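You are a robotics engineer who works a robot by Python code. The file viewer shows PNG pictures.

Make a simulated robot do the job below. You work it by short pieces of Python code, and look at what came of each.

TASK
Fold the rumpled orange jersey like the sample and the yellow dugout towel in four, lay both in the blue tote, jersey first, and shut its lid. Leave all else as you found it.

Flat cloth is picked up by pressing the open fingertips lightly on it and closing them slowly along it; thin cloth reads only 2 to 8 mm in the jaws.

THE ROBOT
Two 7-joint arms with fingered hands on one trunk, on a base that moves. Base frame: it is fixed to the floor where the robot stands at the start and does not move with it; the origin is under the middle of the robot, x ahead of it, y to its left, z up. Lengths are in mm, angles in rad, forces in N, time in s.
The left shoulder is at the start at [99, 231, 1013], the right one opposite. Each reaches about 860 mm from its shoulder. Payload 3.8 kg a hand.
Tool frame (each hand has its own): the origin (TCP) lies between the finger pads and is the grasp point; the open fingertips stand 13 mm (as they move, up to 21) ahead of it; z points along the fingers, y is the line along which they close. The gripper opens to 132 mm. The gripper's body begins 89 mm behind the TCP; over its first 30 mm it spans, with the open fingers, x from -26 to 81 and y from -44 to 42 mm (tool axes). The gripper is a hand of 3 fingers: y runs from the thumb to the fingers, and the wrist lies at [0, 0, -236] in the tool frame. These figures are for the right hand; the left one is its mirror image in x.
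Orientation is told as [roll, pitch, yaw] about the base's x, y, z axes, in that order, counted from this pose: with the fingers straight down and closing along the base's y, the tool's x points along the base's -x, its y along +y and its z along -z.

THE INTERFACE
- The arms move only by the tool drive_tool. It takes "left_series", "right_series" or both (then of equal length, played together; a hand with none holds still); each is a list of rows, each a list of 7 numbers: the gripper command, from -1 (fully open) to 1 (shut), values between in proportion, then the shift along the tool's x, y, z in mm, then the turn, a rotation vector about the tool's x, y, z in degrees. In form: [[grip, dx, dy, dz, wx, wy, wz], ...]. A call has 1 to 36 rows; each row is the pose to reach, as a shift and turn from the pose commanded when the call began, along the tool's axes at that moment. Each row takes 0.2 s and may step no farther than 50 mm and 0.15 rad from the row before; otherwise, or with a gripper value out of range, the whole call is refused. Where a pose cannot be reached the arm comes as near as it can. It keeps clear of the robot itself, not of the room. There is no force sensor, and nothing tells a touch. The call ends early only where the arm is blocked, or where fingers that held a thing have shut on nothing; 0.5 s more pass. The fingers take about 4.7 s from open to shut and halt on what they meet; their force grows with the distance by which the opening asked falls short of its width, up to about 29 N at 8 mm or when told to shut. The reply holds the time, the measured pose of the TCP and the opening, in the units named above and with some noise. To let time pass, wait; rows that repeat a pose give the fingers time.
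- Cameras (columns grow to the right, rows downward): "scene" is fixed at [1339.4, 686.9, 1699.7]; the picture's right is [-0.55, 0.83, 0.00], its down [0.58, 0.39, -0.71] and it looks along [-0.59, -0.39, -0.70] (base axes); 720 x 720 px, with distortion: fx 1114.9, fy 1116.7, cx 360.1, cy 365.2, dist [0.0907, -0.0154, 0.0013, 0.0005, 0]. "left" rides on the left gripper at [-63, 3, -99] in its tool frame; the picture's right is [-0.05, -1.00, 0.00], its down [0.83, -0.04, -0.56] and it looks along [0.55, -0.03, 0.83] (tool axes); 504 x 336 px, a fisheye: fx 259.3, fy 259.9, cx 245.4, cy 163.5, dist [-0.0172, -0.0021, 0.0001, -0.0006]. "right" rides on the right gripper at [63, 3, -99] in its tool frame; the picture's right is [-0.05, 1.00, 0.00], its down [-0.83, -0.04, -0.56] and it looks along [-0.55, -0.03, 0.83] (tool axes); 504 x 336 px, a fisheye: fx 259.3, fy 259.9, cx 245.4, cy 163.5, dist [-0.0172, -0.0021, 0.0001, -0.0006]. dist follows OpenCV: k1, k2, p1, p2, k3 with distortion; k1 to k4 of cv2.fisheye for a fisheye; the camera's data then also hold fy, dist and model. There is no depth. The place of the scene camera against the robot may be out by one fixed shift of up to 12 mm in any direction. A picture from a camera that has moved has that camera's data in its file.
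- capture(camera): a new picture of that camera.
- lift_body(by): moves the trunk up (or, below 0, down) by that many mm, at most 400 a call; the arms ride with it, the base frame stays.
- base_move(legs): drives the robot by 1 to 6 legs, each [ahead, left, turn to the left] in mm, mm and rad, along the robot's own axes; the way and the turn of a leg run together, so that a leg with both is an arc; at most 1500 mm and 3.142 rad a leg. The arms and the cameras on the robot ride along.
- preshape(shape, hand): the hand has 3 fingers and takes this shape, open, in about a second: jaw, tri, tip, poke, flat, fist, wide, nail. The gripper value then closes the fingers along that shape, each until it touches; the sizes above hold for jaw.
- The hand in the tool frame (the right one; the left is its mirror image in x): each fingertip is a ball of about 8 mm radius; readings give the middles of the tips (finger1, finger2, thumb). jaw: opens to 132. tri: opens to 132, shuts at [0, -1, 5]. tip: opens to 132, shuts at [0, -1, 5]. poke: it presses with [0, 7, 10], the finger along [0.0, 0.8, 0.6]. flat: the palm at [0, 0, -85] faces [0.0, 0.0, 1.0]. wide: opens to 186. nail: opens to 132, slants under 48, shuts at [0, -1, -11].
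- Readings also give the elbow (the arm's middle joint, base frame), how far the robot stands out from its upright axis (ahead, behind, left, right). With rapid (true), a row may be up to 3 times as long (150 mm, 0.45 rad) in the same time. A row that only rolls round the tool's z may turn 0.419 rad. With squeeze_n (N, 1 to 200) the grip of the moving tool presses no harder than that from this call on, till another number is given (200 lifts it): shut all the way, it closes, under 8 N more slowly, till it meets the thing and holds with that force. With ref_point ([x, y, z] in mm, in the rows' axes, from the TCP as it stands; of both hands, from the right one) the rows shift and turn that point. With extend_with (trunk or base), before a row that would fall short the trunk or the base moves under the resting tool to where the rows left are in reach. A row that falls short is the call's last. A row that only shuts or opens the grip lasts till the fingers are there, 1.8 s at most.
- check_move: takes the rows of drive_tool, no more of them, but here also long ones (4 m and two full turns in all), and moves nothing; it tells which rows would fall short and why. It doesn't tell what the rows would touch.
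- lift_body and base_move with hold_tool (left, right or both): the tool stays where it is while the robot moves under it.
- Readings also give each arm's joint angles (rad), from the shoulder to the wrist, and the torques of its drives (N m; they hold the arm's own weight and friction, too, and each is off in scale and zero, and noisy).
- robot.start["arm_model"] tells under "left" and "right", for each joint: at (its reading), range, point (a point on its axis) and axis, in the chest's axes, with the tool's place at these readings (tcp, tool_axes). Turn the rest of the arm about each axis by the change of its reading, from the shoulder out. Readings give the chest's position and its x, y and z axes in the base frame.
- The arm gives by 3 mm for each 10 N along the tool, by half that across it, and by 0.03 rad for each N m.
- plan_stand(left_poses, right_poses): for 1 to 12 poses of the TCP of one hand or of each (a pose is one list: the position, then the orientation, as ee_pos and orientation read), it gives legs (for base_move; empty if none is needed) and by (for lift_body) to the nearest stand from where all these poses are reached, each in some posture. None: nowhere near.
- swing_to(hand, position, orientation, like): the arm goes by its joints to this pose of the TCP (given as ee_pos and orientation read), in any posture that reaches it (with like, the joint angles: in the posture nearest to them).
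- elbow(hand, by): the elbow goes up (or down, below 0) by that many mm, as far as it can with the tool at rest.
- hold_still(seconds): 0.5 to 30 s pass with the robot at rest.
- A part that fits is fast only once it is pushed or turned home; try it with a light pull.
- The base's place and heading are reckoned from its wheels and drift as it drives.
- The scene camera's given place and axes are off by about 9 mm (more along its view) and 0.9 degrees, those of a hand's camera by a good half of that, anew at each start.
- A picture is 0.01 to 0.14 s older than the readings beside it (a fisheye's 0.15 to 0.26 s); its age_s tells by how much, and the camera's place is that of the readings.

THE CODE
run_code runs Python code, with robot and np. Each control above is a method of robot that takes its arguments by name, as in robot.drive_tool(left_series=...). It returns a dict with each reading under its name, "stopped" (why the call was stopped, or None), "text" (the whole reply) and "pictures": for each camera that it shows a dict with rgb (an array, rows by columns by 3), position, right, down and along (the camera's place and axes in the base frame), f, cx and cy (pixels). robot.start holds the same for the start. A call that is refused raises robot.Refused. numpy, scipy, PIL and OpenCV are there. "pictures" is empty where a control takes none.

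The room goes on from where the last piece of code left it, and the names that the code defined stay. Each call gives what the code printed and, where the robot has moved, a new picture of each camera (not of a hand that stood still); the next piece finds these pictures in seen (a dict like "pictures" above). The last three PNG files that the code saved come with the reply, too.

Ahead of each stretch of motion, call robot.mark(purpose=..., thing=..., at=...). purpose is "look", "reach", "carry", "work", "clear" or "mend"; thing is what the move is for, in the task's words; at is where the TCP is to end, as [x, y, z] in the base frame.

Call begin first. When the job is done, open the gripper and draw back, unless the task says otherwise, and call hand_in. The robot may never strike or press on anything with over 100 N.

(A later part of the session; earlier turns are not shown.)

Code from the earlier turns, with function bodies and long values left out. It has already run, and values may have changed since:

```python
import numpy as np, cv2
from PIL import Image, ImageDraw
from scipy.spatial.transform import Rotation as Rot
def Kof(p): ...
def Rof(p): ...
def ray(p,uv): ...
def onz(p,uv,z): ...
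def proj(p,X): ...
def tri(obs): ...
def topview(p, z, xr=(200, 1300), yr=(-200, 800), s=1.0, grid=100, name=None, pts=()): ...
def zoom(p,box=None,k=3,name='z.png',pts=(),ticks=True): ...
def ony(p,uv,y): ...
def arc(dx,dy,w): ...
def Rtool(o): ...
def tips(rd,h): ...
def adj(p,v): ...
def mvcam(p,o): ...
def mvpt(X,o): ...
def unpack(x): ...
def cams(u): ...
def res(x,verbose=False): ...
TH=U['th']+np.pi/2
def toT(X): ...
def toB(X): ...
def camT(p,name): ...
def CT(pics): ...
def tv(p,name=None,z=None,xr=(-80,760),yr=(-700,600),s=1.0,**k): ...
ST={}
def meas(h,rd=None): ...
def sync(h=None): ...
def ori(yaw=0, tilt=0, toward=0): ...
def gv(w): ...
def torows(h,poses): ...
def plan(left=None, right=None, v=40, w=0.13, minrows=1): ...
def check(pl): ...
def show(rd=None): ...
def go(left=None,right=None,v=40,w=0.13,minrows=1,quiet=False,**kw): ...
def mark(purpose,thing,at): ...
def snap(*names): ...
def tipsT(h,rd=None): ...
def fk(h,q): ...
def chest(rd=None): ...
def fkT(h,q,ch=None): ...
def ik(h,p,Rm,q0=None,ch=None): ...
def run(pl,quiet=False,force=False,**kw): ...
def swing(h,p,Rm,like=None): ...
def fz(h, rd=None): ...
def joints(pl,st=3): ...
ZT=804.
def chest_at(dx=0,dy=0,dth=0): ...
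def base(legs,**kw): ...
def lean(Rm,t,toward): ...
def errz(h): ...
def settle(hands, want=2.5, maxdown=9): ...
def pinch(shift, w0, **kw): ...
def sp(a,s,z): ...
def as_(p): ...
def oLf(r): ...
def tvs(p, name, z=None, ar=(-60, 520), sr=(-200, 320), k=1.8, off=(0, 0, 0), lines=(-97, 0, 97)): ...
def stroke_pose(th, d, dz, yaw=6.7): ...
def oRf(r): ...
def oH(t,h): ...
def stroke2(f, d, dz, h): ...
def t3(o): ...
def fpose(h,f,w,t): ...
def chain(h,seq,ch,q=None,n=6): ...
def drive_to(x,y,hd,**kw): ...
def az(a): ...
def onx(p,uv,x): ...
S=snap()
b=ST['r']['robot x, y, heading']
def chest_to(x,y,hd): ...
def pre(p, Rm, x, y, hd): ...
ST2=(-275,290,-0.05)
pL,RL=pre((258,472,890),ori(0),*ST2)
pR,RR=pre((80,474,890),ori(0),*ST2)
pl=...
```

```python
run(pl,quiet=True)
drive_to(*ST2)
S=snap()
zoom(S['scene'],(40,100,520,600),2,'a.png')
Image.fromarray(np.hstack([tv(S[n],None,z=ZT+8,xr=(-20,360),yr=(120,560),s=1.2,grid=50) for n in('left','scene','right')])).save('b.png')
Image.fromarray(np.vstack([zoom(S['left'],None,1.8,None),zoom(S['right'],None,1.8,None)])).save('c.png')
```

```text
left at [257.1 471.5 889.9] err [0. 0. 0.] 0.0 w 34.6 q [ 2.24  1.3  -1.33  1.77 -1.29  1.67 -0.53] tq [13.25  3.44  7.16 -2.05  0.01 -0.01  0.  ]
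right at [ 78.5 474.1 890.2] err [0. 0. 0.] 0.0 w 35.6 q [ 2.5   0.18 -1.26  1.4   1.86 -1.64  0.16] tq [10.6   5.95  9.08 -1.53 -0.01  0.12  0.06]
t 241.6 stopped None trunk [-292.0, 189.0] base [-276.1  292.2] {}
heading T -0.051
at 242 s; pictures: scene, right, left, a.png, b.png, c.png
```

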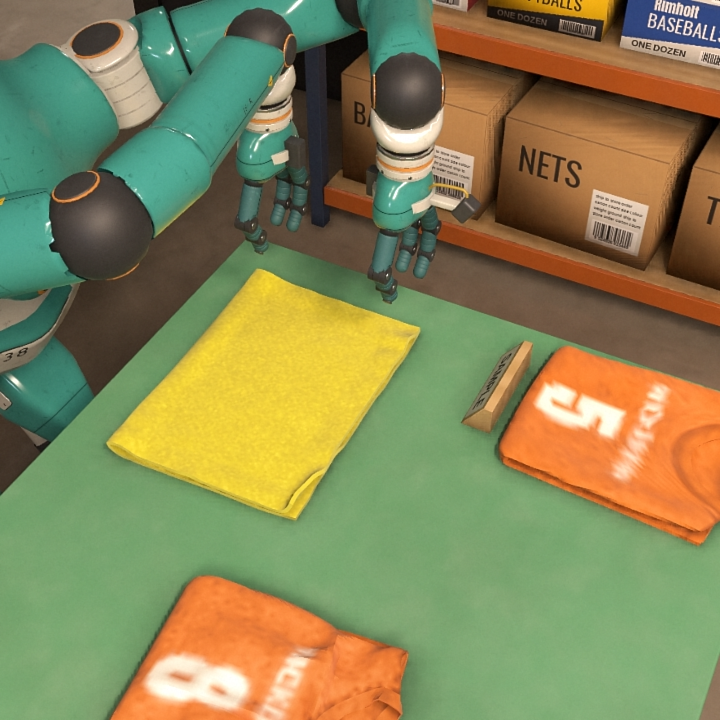

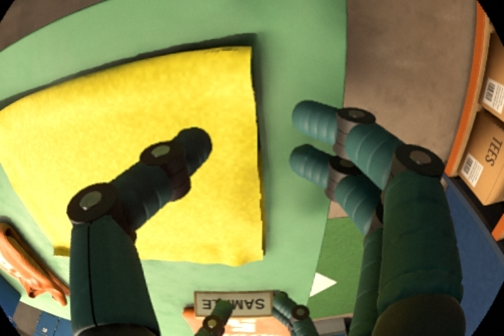

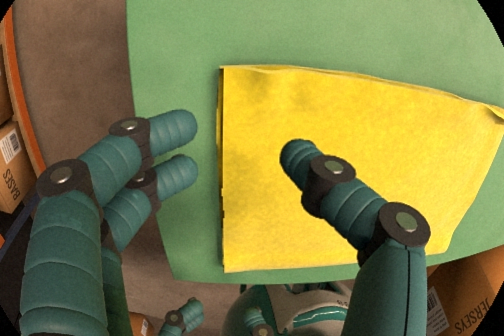

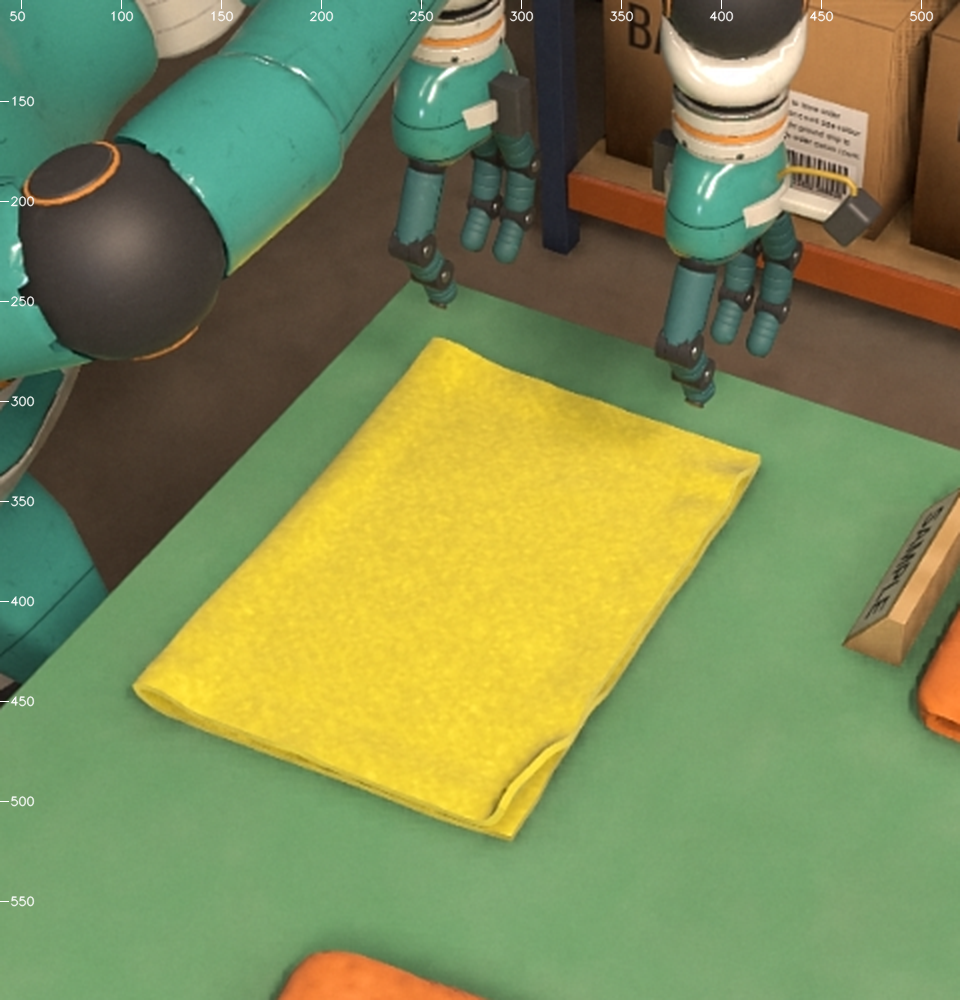

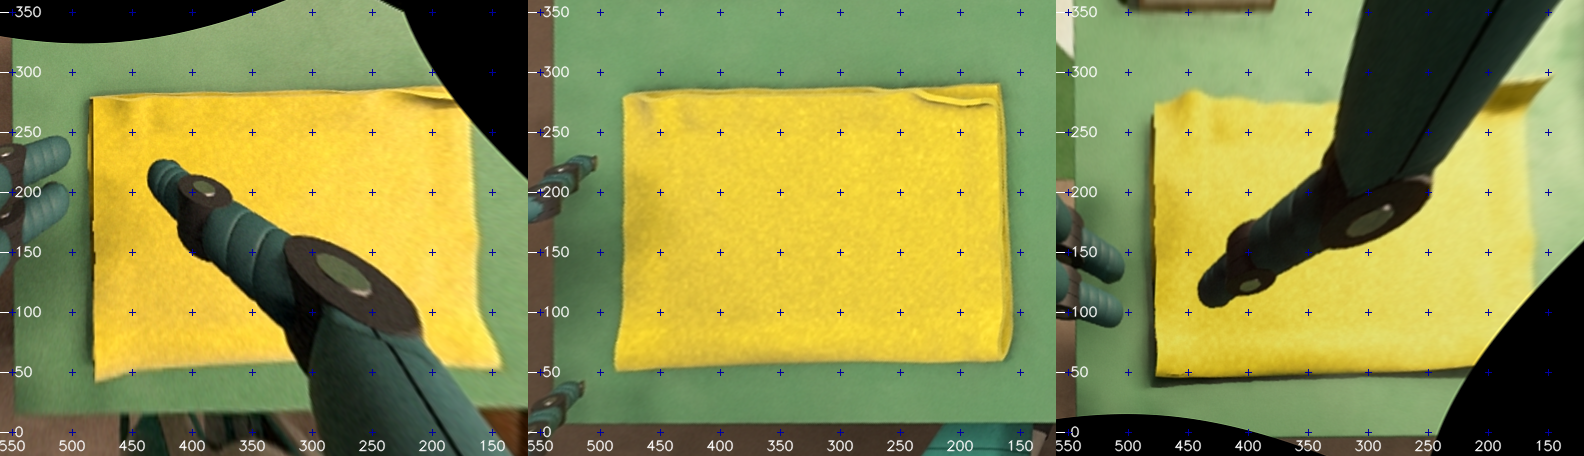

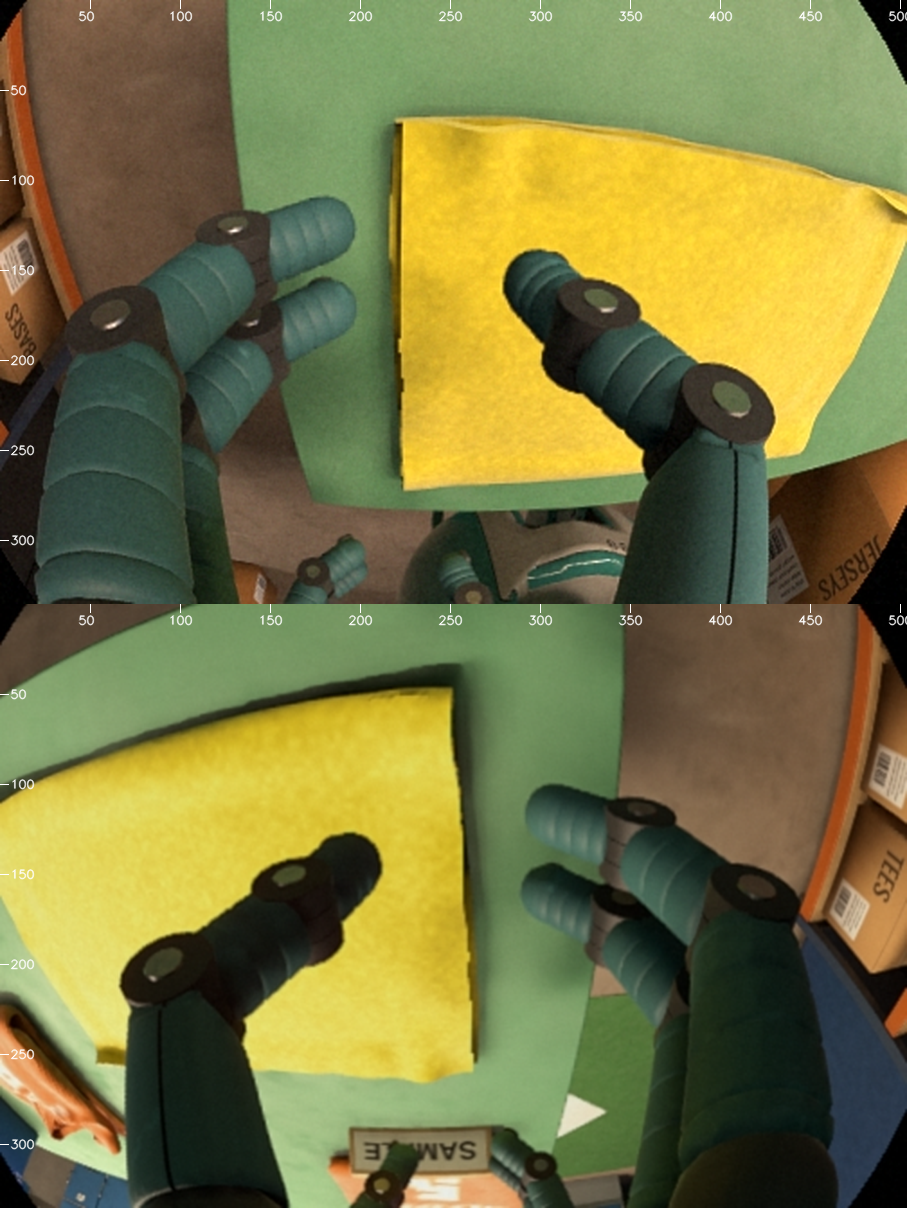

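```python
print(onz(S['left'],(222,66),813),onz(S['left'],(217,130),808),onz(S['right'],(251,47),814),onz(S['right'],(259,140),809))
Rp=ori(0,6,270)
def from_f(f,Rm,w): return np.array(f,float)-Rm@np.array([0,w/2+8,5.3])
pL=from_f((252,486+12,810.5),Rp,42); pR=from_f((75,478+12,810.5),Rp,42); print(pL,pR)
mark('reach','yellow dugout towel',pL)
go(left=[(pL+[0,0,25],Rp,gv(42)),(pL,)],right=[(pR+[0,0,25],Rp,gv(42)),(pR,)],v=[20,10],quiet=True)
settle(['left','right'],2.3,6)
S=snap()
zoom(S['scene'],(200,180,480,400),3.5,'a.png')
zoom(S['left'],None,2,'b.png'); zoom(S['right'],None,2,'c.png')
```

```text
[279.1 483.2 813. ] [228.7 486.4 808. ] [ 46.7 477.2 814. ] [119.9 479.2 809. ]
[252.  469.7 818.8] [ 75.  461.7 818.8]
give {'left': -0.2, 'right': 0.3} z {'left': np.float64(818.8), 'right': np.float64(818.8)}
give {'left': 2.7, 'right': 2.5} z {'left': np.float64(815.5), 'right': np.float64(815.8)}
at 244 s; pictures: scene, right, left, a.png, b.png, c.png
```

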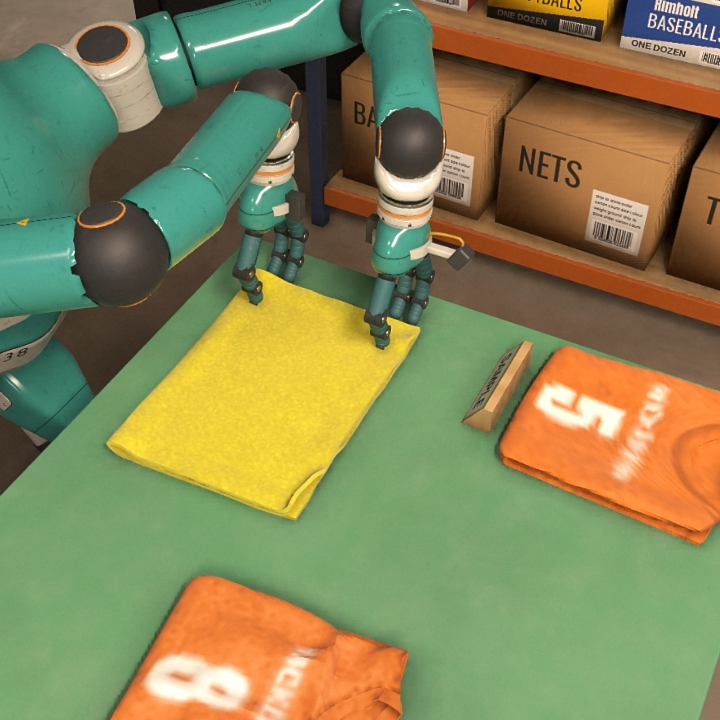

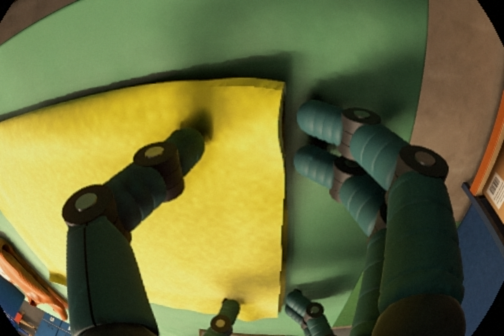

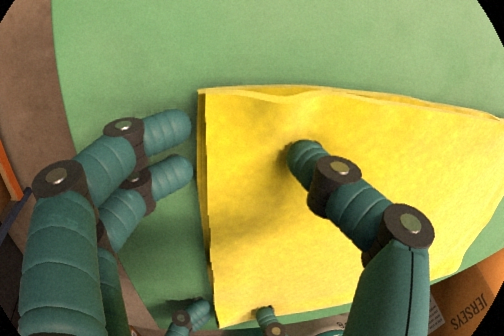

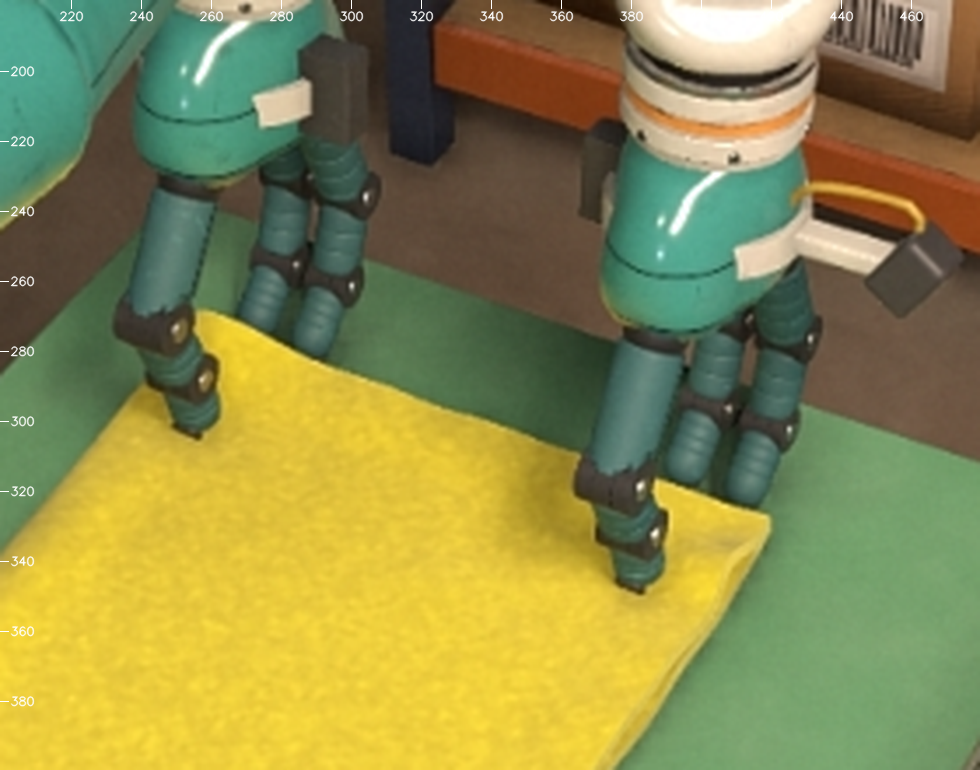

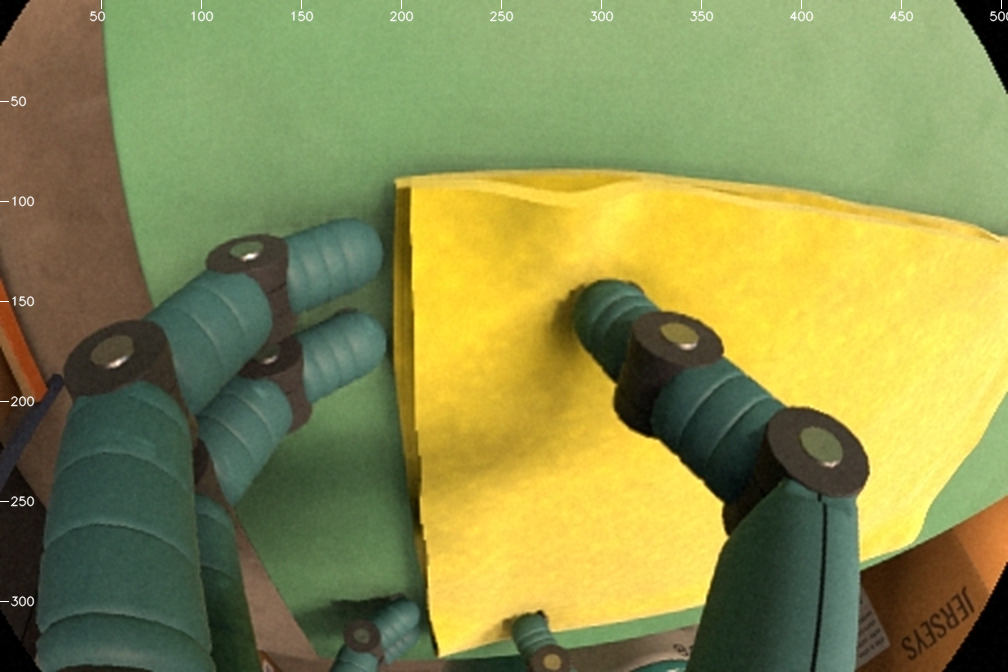

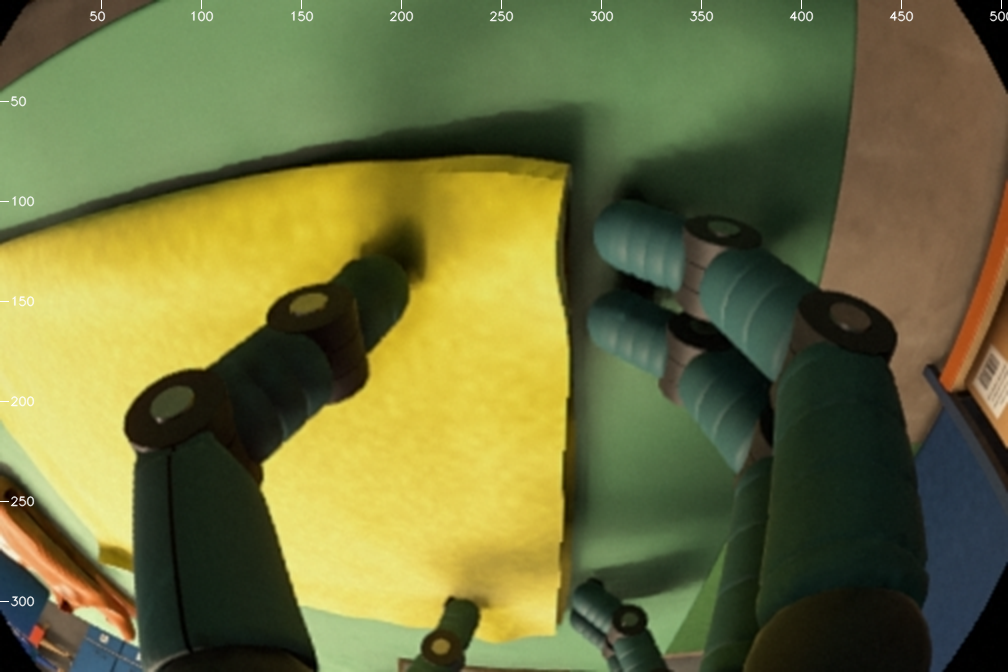

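```python
pinch({'left':[0,-20,0],'right':[0,-20,0]},42)
mark('work','yellow dugout towel',[252,425,880])
go(left=[((252,443,845),ori(0,4,270)),((252,425,880),ori(0,2,270))],right=[((75,435,845),ori(0,4,270)),((75,417,880),ori(0,2,270))],v=[12,18])
S=snap()
zoom(S['scene'],(160,160,480,440),3,'a.png')
zoom(S['left'],None,2,'b.png'); zoom(S['right'],None,2,'c.png')
```

```text
left at [252.6 448.3 818.1] err [ 0.6 -1.4  2.6] 0.005 w 4.6 q [ 2.1   1.31 -1.36  1.86 -1.35  1.45 -0.5 ] tq [11.39  3.71  5.79 -1.92 -0.3  -0.06  0.02]
right at [ 75.8 441.1 817.9] err [ 0.8 -0.6  2.1] 0.006 w 4.3 q [ 2.41  0.19 -1.37  1.51  1.8  -1.61  0.21] tq [ 9.48  3.39  7.22 -0.6   0.12  0.46  0.1 ]
t 246.6 stopped None trunk [-292.0, 189.0] base [-275.8  292. ] {"left joints allow a turn about the tool's z of": [2.443, -3.491], "right joints allow a turn about the tool's z of": [3.142, -3.142]}
left [[-12.3, 9.7, 5.5], [11.7, 9.3, 6.3], [0.4, -12.0, 4.1]]
right [[13.1, 5.5, 6.0], [-11.6, 6.8, 4.6], [-0.1, -12.1, 3.1]]
left at [252.5 424.3 880.6] err [ 0.5 -0.7  0.6] 0.006 w 4.6 q [ 2.23  1.21 -1.32  1.77 -1.29  1.63 -0.43] tq [13.7   3.88  7.6  -2.31 -0.23 -0.17  0.03]
right at [ 75.3 416.4 879.9] err [ 0.3 -0.6 -0.1] 0.004 w 4.6 q [ 2.44  0.33 -1.25  1.63  1.86 -1.65  0.23] tq [11.15  3.8   9.42 -1.39  0.26  0.04  0.05]
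t 248.1 stopped None trunk [-292.0, 189.0] base [-275.8  292. ] {"left joints allow a turn about the tool's z of": [2.618, -3.491], "right joints allow a turn about the tool's z of": [2.967, -3.142]}
at 248 s; pictures: scene, right, left, a.png, b.png, c.png
```

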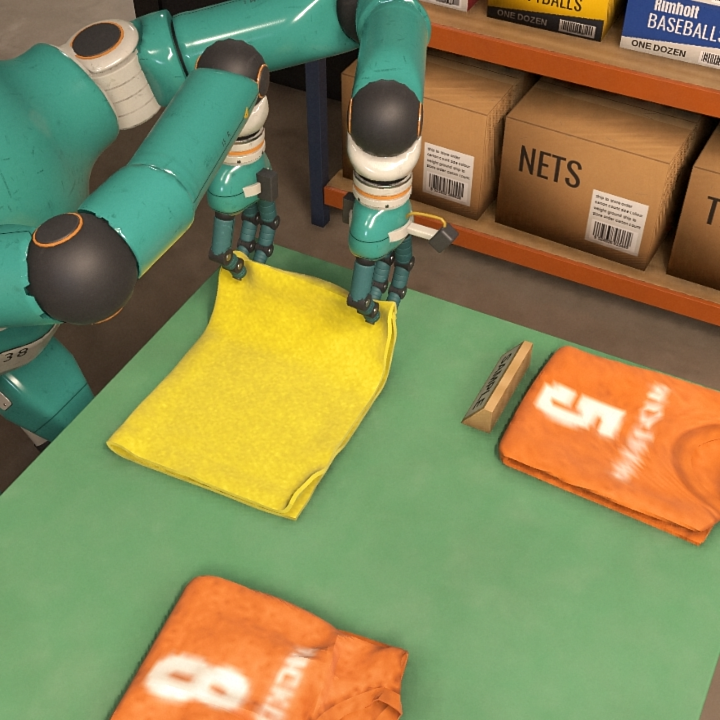

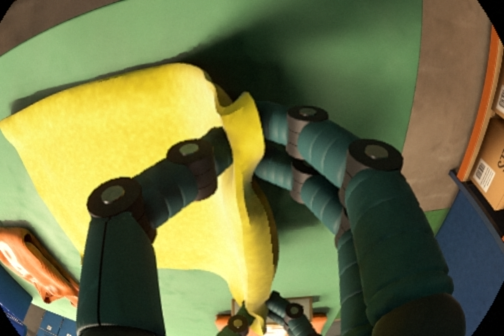

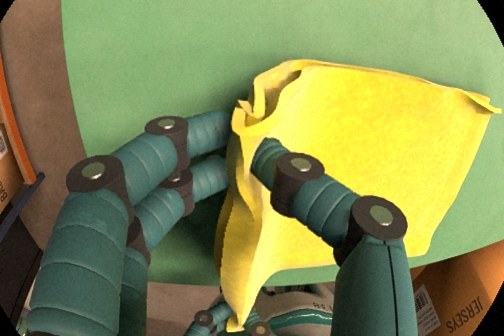

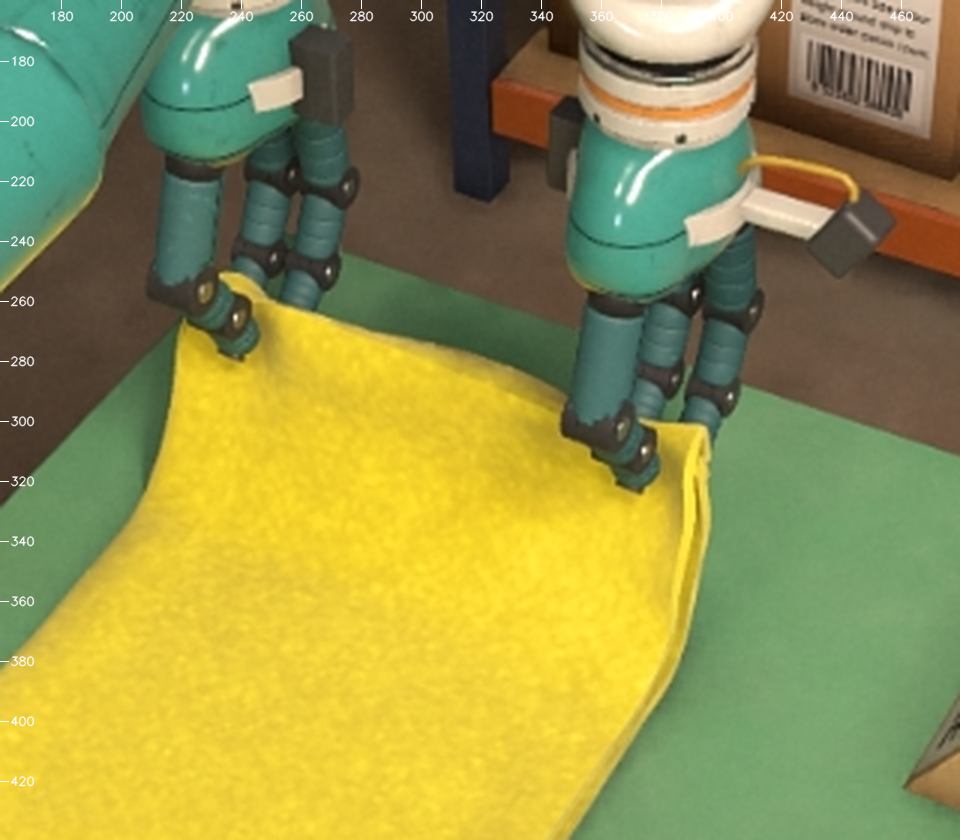

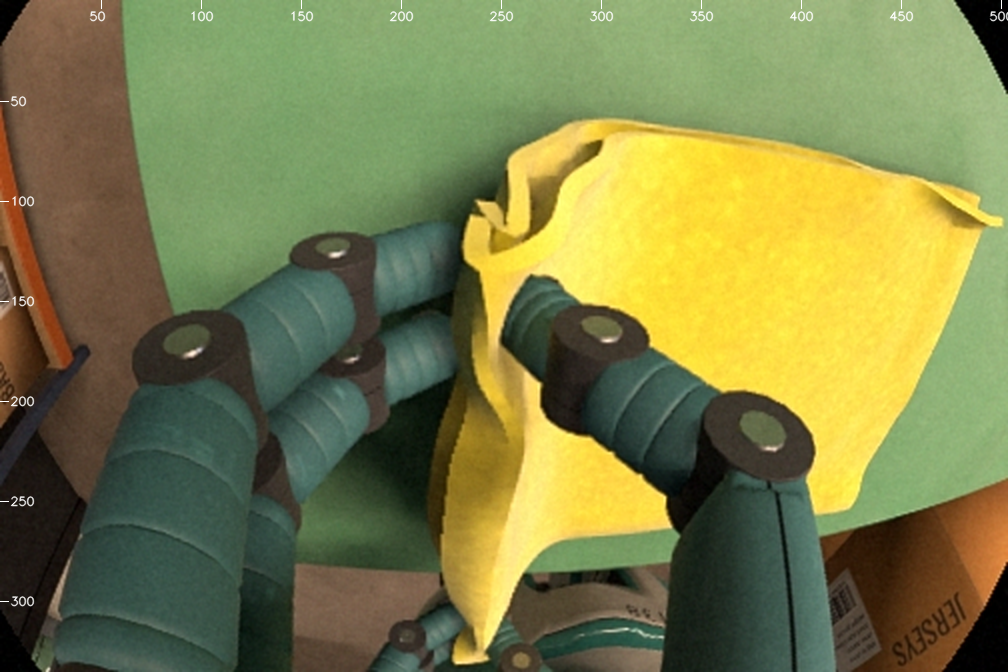

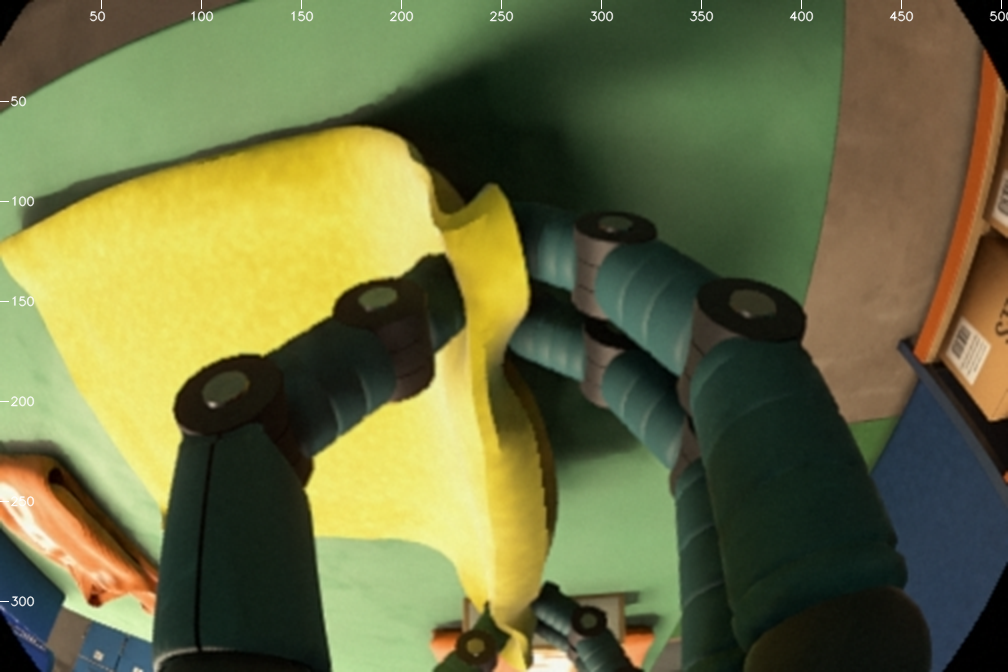

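```python
mark('work','yellow dugout towel',[259,228,858])
W=[(385,922,0,1),(338,942,3,2),(293,922,8,4),(255,885,11,6),(228,858,12,7)]
pl=plan(left=[((252+dx,y,z),ori(0,t,90)) for y,z,t,dx in W],right=[((75+dx,y-6,z),ori(0,t,90)) for y,z,t,dx in W],v=[22,22,22,20,14])
print(len(pl['left']),check(pl)); run(pl)
S=snap()
zoom(S['scene'],(40,200,480,600),2.3,'a.png')
Image.fromarray(np.hstack([tv(S[n],None,z=ZT+12,xr=(0,340),yr=(110,400),s=1.8,grid=50) for n in('left','scene','right')])).save('b.png')
Image.fromarray(np.vstack([zoom(S['left'],None,1.8,None),zoom(S['right'],None,1.8,None)])).save('c.png')
```

```text
13 every row is in reach
left fingertips at the last pose, as now bent (base frame): [[704.0, 227.0, 855.0], [707.0, 203.0, 854.0], [727.0, 218.0, 851.0]]
right fingertips at the last pose, as now bent (base frame): [[737.0, 29.0, 853.0], [732.0, 52.0, 854.0], [754.0, 43.0, 852.0]]
left at [259.8 227.3 857.3] err [ 0.8 -0.7 -0.7] 0.005 w 4.6 q [ 2.39  0.47 -1.46  1.18 -1.36  1.77 -0.3 ] tq [17.61  5.74  6.02 -2.9  -0.18  0.28 -0.03]
right at [ 82.5 221.7 857.2] err [ 0.5 -0.3 -0.8] 0.006 w 4.6 q [ 2.1   1.08 -1.07  2.3   1.83 -1.48  0.1 ] tq [ 9.34  2.61  8.25 -1.35  0.24  0.18  0.07]
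t 251.1 stopped None trunk [-292.0, 189.0] base [-275.8  292.1] {"left joints allow a turn about the tool's z of": [2.618, -3.316], "right joints allow a turn about the tool's z of": [2.967, -3.142]}
at 251 s; pictures: scene, right, left, a.png, b.png, c.png
```

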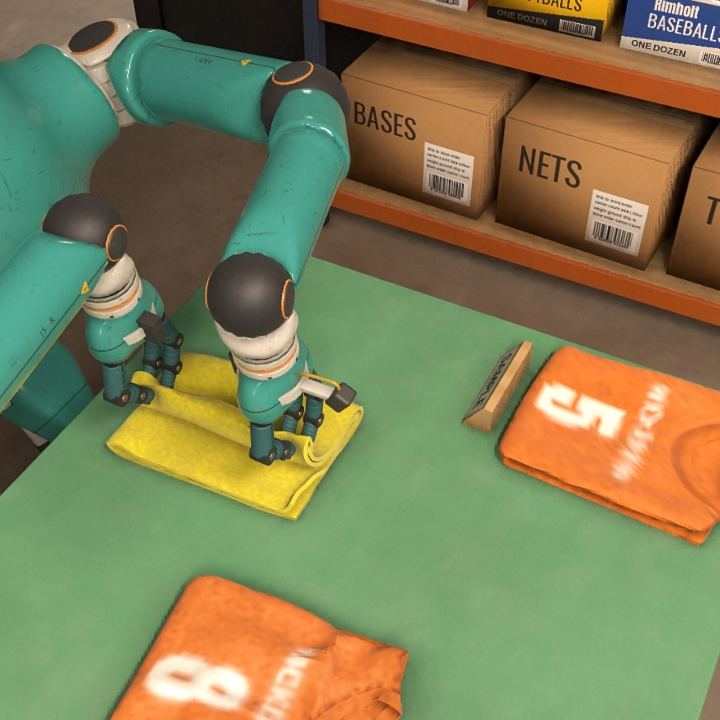

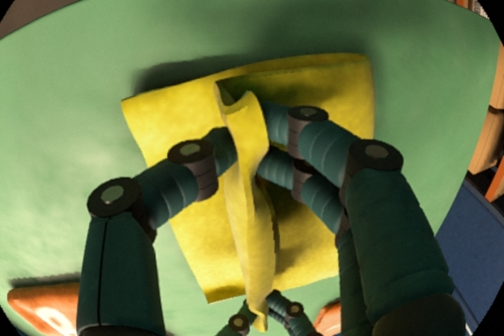

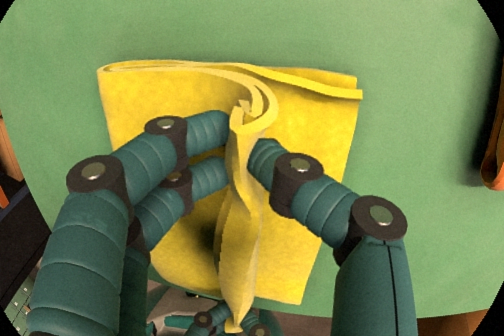

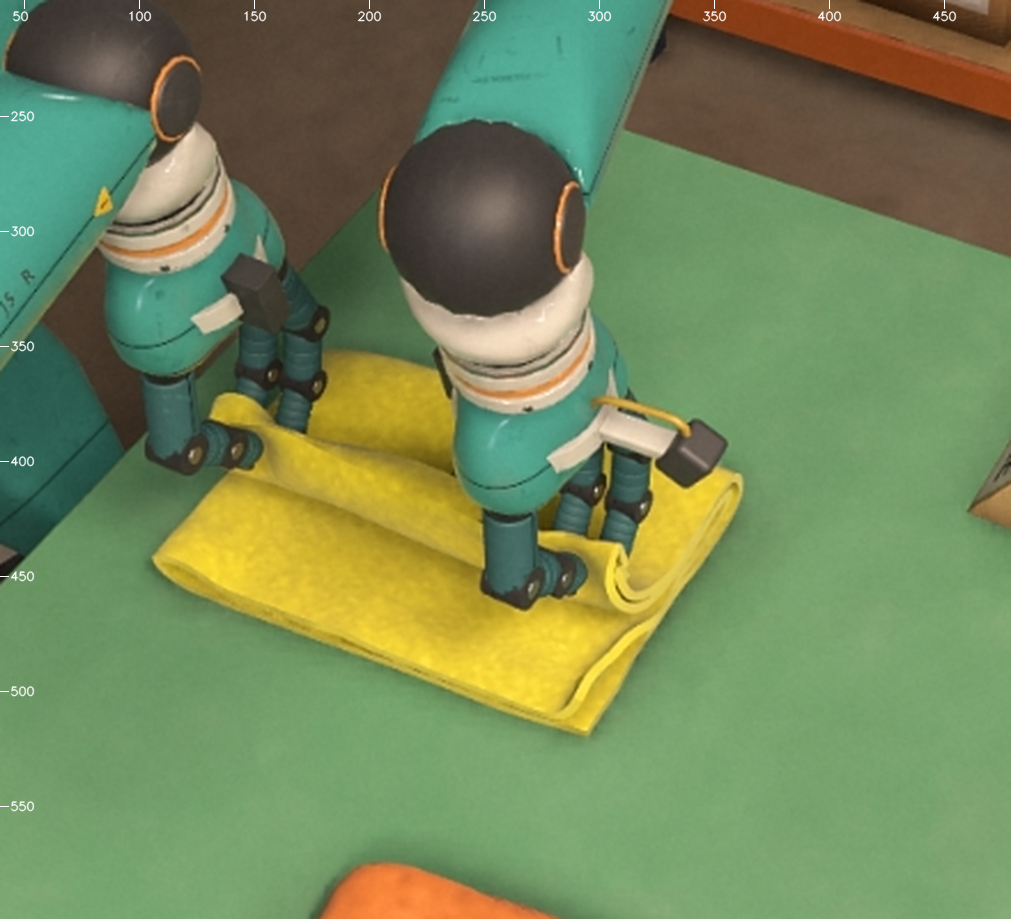

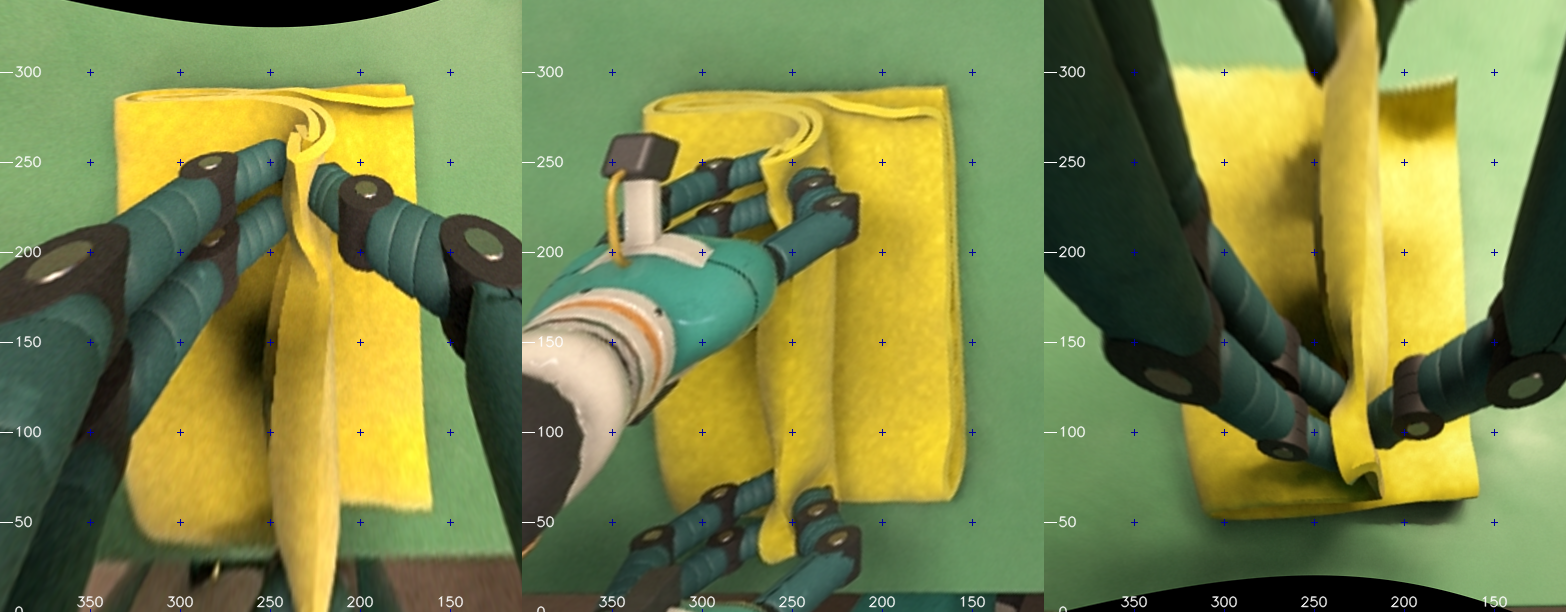

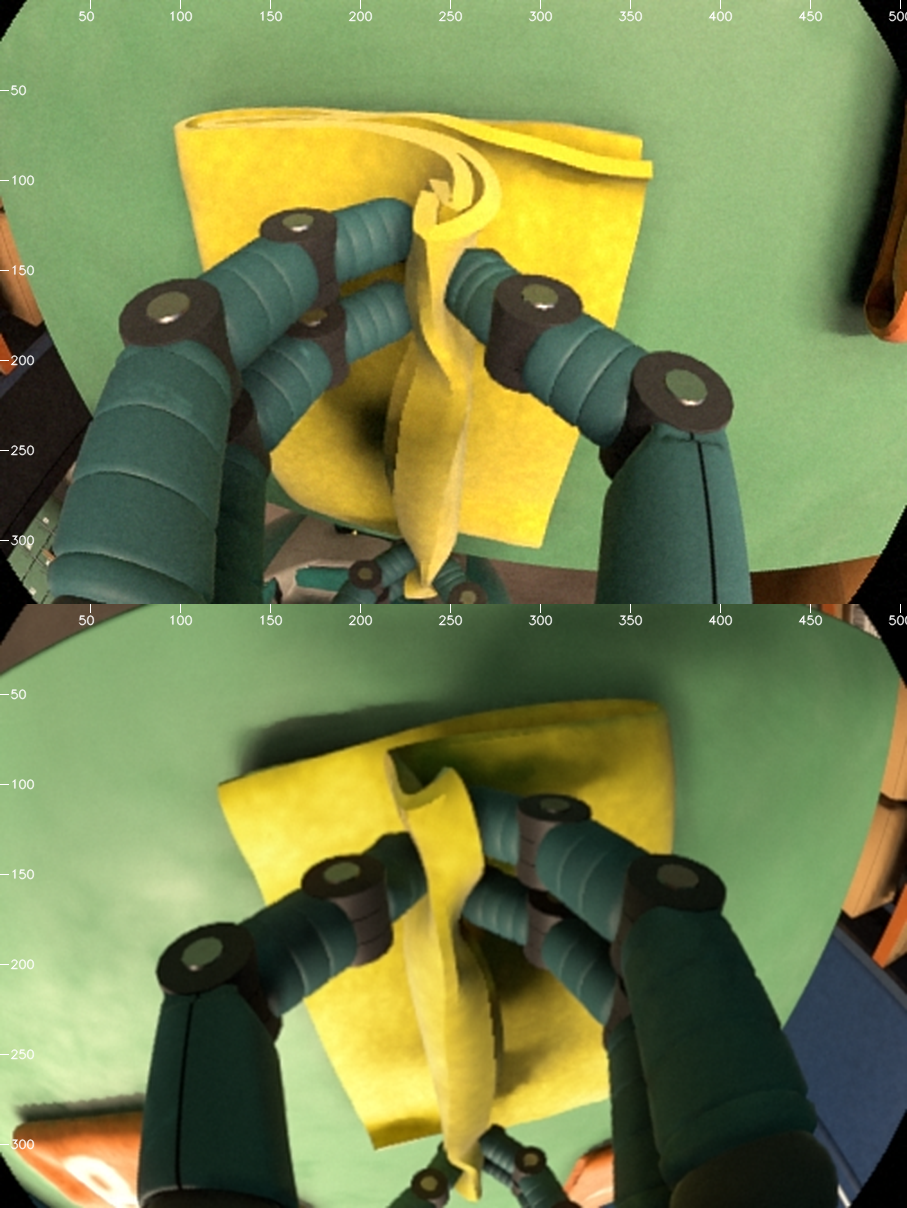

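```python
zoom(S['scene'],(280,390,380,530),7,'a.png')
zoom(S['left'],(80,40,380,160),4,'b.png')
zoom(S['right'],(100,40,400,160),4,'c.png')
print('fold',tri([(S['scene'],(362,409)),(S['left'],(97,70))]))
print('low corner',tri([(S['scene'],(296,518)),(S['left'],(356,77))]),onz(S['left'],(356,77),808),onz(S['scene'],(296,518),808))
print('near fold',onz(S['right'],(368,58),816),'near low corner',onz(S['right'],(121,102),812),onz(S['scene'],(106,442),814))
```

```text
fold (array([292.9, 306.8, 843.9]), [1.1, 1.1])
low corner (array([289.5, 172.8, 807. ]), [1.6, 1.6]) [291.3 173.5 808. ] [288.2 172.1 808. ]
near fold [ 54.5 309.7 816. ] near low corner [ 66.1 157.6 812. ] [ 60.8 163.9 814. ]
at 251 s; pictures: a.png, b.png, c.png
```

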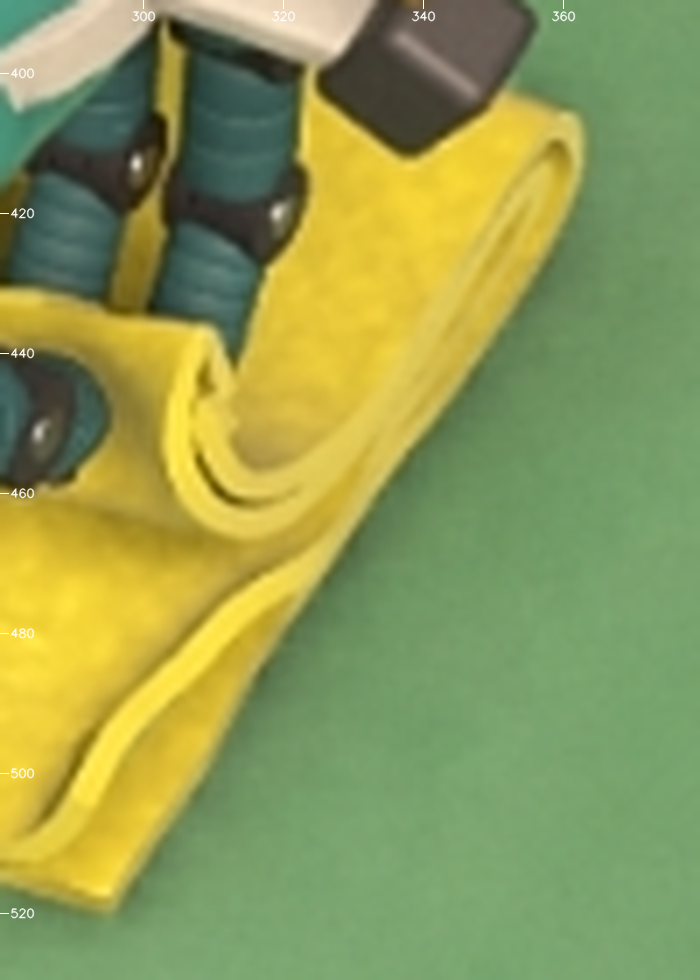

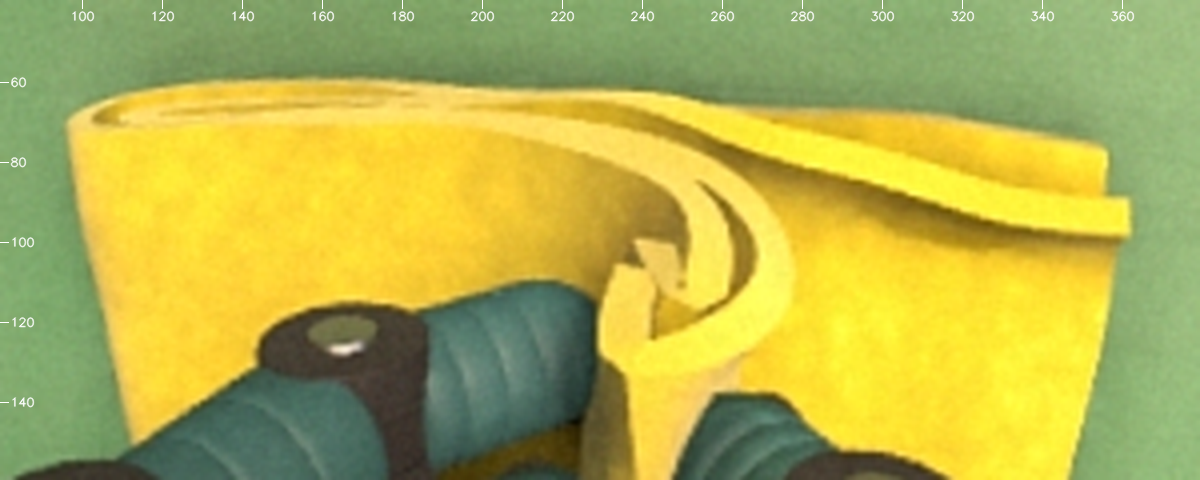

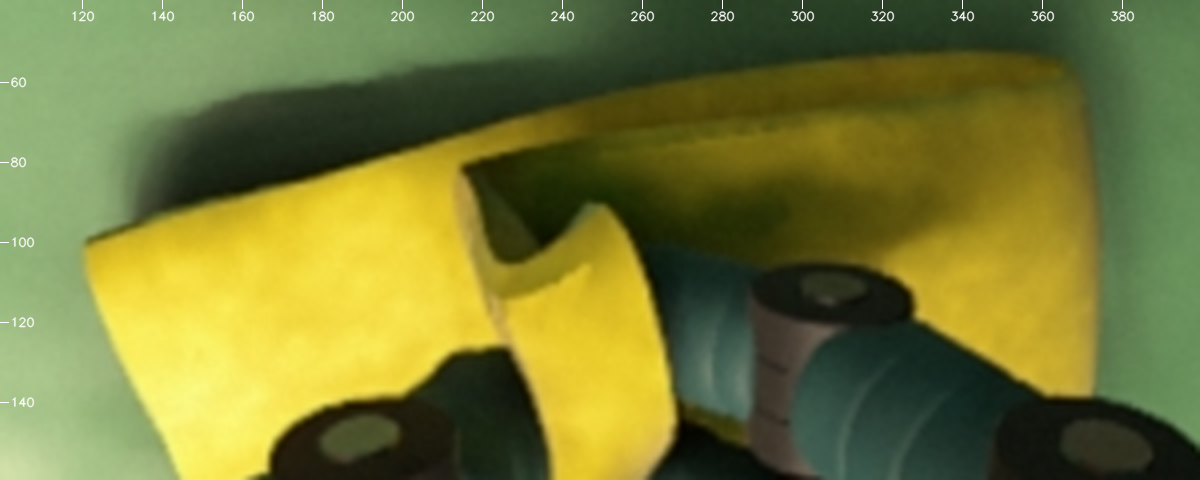

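```python
outer=[(296,518),(330,466),(350,436),(361,418),(362,409),(358,406),(352,413),(340,434),(328,453),(318,459),(310,455),(307,446),(309,441),(312,449)]
for X in (284,288):
    P_=np.array([onx(S['scene'],u,X) for u in outer]); print(X,P_[:,1:].round(0).tolist(),np.linalg.norm(np.diff(P_,axis=0),axis=1).cumsum().round(0))
for a,b in [((318,459),(240,82)),((308,437),(236,128)),((311,450),(241,101)),((304,452),(275,105))]:
    print(tri([(S['scene'],a),(S['left'],b)]))
```

```text
284 [[178.0, 798.0], [251.0, 804.0], [296.0, 806.0], [322.0, 810.0], [324.0, 822.0], [315.0, 835.0], [301.0, 837.0], [274.0, 831.0], [248.0, 827.0], [227.0, 839.0], [212.0, 861.0], [207.0, 879.0], [212.0, 882.0], [216.0, 865.0]] [ 72. 118. 144. 156. 172. 186. 214. 240. 264. 290. 309. 314. 332.]
288 [[172.0, 808.0], [244.0, 813.0], [289.0, 815.0], [314.0, 819.0], [316.0, 831.0], [307.0, 844.0], [294.0, 846.0], [267.0, 840.0], [241.0, 837.0], [220.0, 848.0], [206.0, 869.0], [201.0, 887.0], [205.0, 891.0], [210.0, 874.0]] [ 72. 116. 142. 154. 170. 184. 212. 238. 261. 287. 306. 311. 328.]
(array([284. , 230.8, 834.4]), [2.1, 2.1])
(array([277.1, 224.6, 869.2]), [2.4, 2.4])
(array([279.1, 227.1, 848.5]), [2.8, 2.8])
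(array([282.1, 211.8, 861.3]), [4.7, 4.7])
at 251 s; pictures: none, as the robot has not moved
```

```python
mark('work','yellow dugout towel',[260,208,840])
go(left=[((260,208,840),ori(0,14,90))],right=[((82,201,840),ori(0,14,90))],v=9,quiet=True)
pl={}
for h,x,y0 in(('left',260,208),('right',82,201)):
    pl[h]=[(np.array([x,y0-max(w-4,0)/2+dy,840+dz]),ori(0,t,90),gv(w)) for w,dy,dz,t in [(10,1,0,13),(16,2,0,11),(22,3,-1,9),(28,3,-2,7),(34,3,-3,5),(36,3,-3,4)]]
run(pl)
S=snap()
zoom(S['scene'],(40,280,420,580),2.7,'a.png')
zoom(S['left'],None,2,'b.png'); zoom(S['right'],None,2,'c.png')
```

```text
left at [260.8 194.6 837.1] err [ 0.8 -0.4  0.1] 0.006 w 35.0 q [ 2.33  0.46 -1.42  1.2  -1.38  1.65 -0.28] tq [17.95  5.73  6.44 -1.93 -0.01  0.09  0.01]
right at [ 82.8 187.5 836.7] err [ 0.8 -0.5 -0.3] 0.003 w 35.6 q [ 2.1   1.1  -1.13  2.32  1.81 -1.56  0.09] tq [ 9.44  2.16  7.87 -1.05 -0.04  0.13  0.08]
t 253.9 stopped None trunk [-292.0, 189.0] base [-275.8  292. ] {"left joints allow a turn about the tool's z of": [2.618, -3.316], "right joints allow a turn about the tool's z of": [2.967, -3.142]}
at 254 s; pictures: scene, right, left, a.png, b.png, c.png
```

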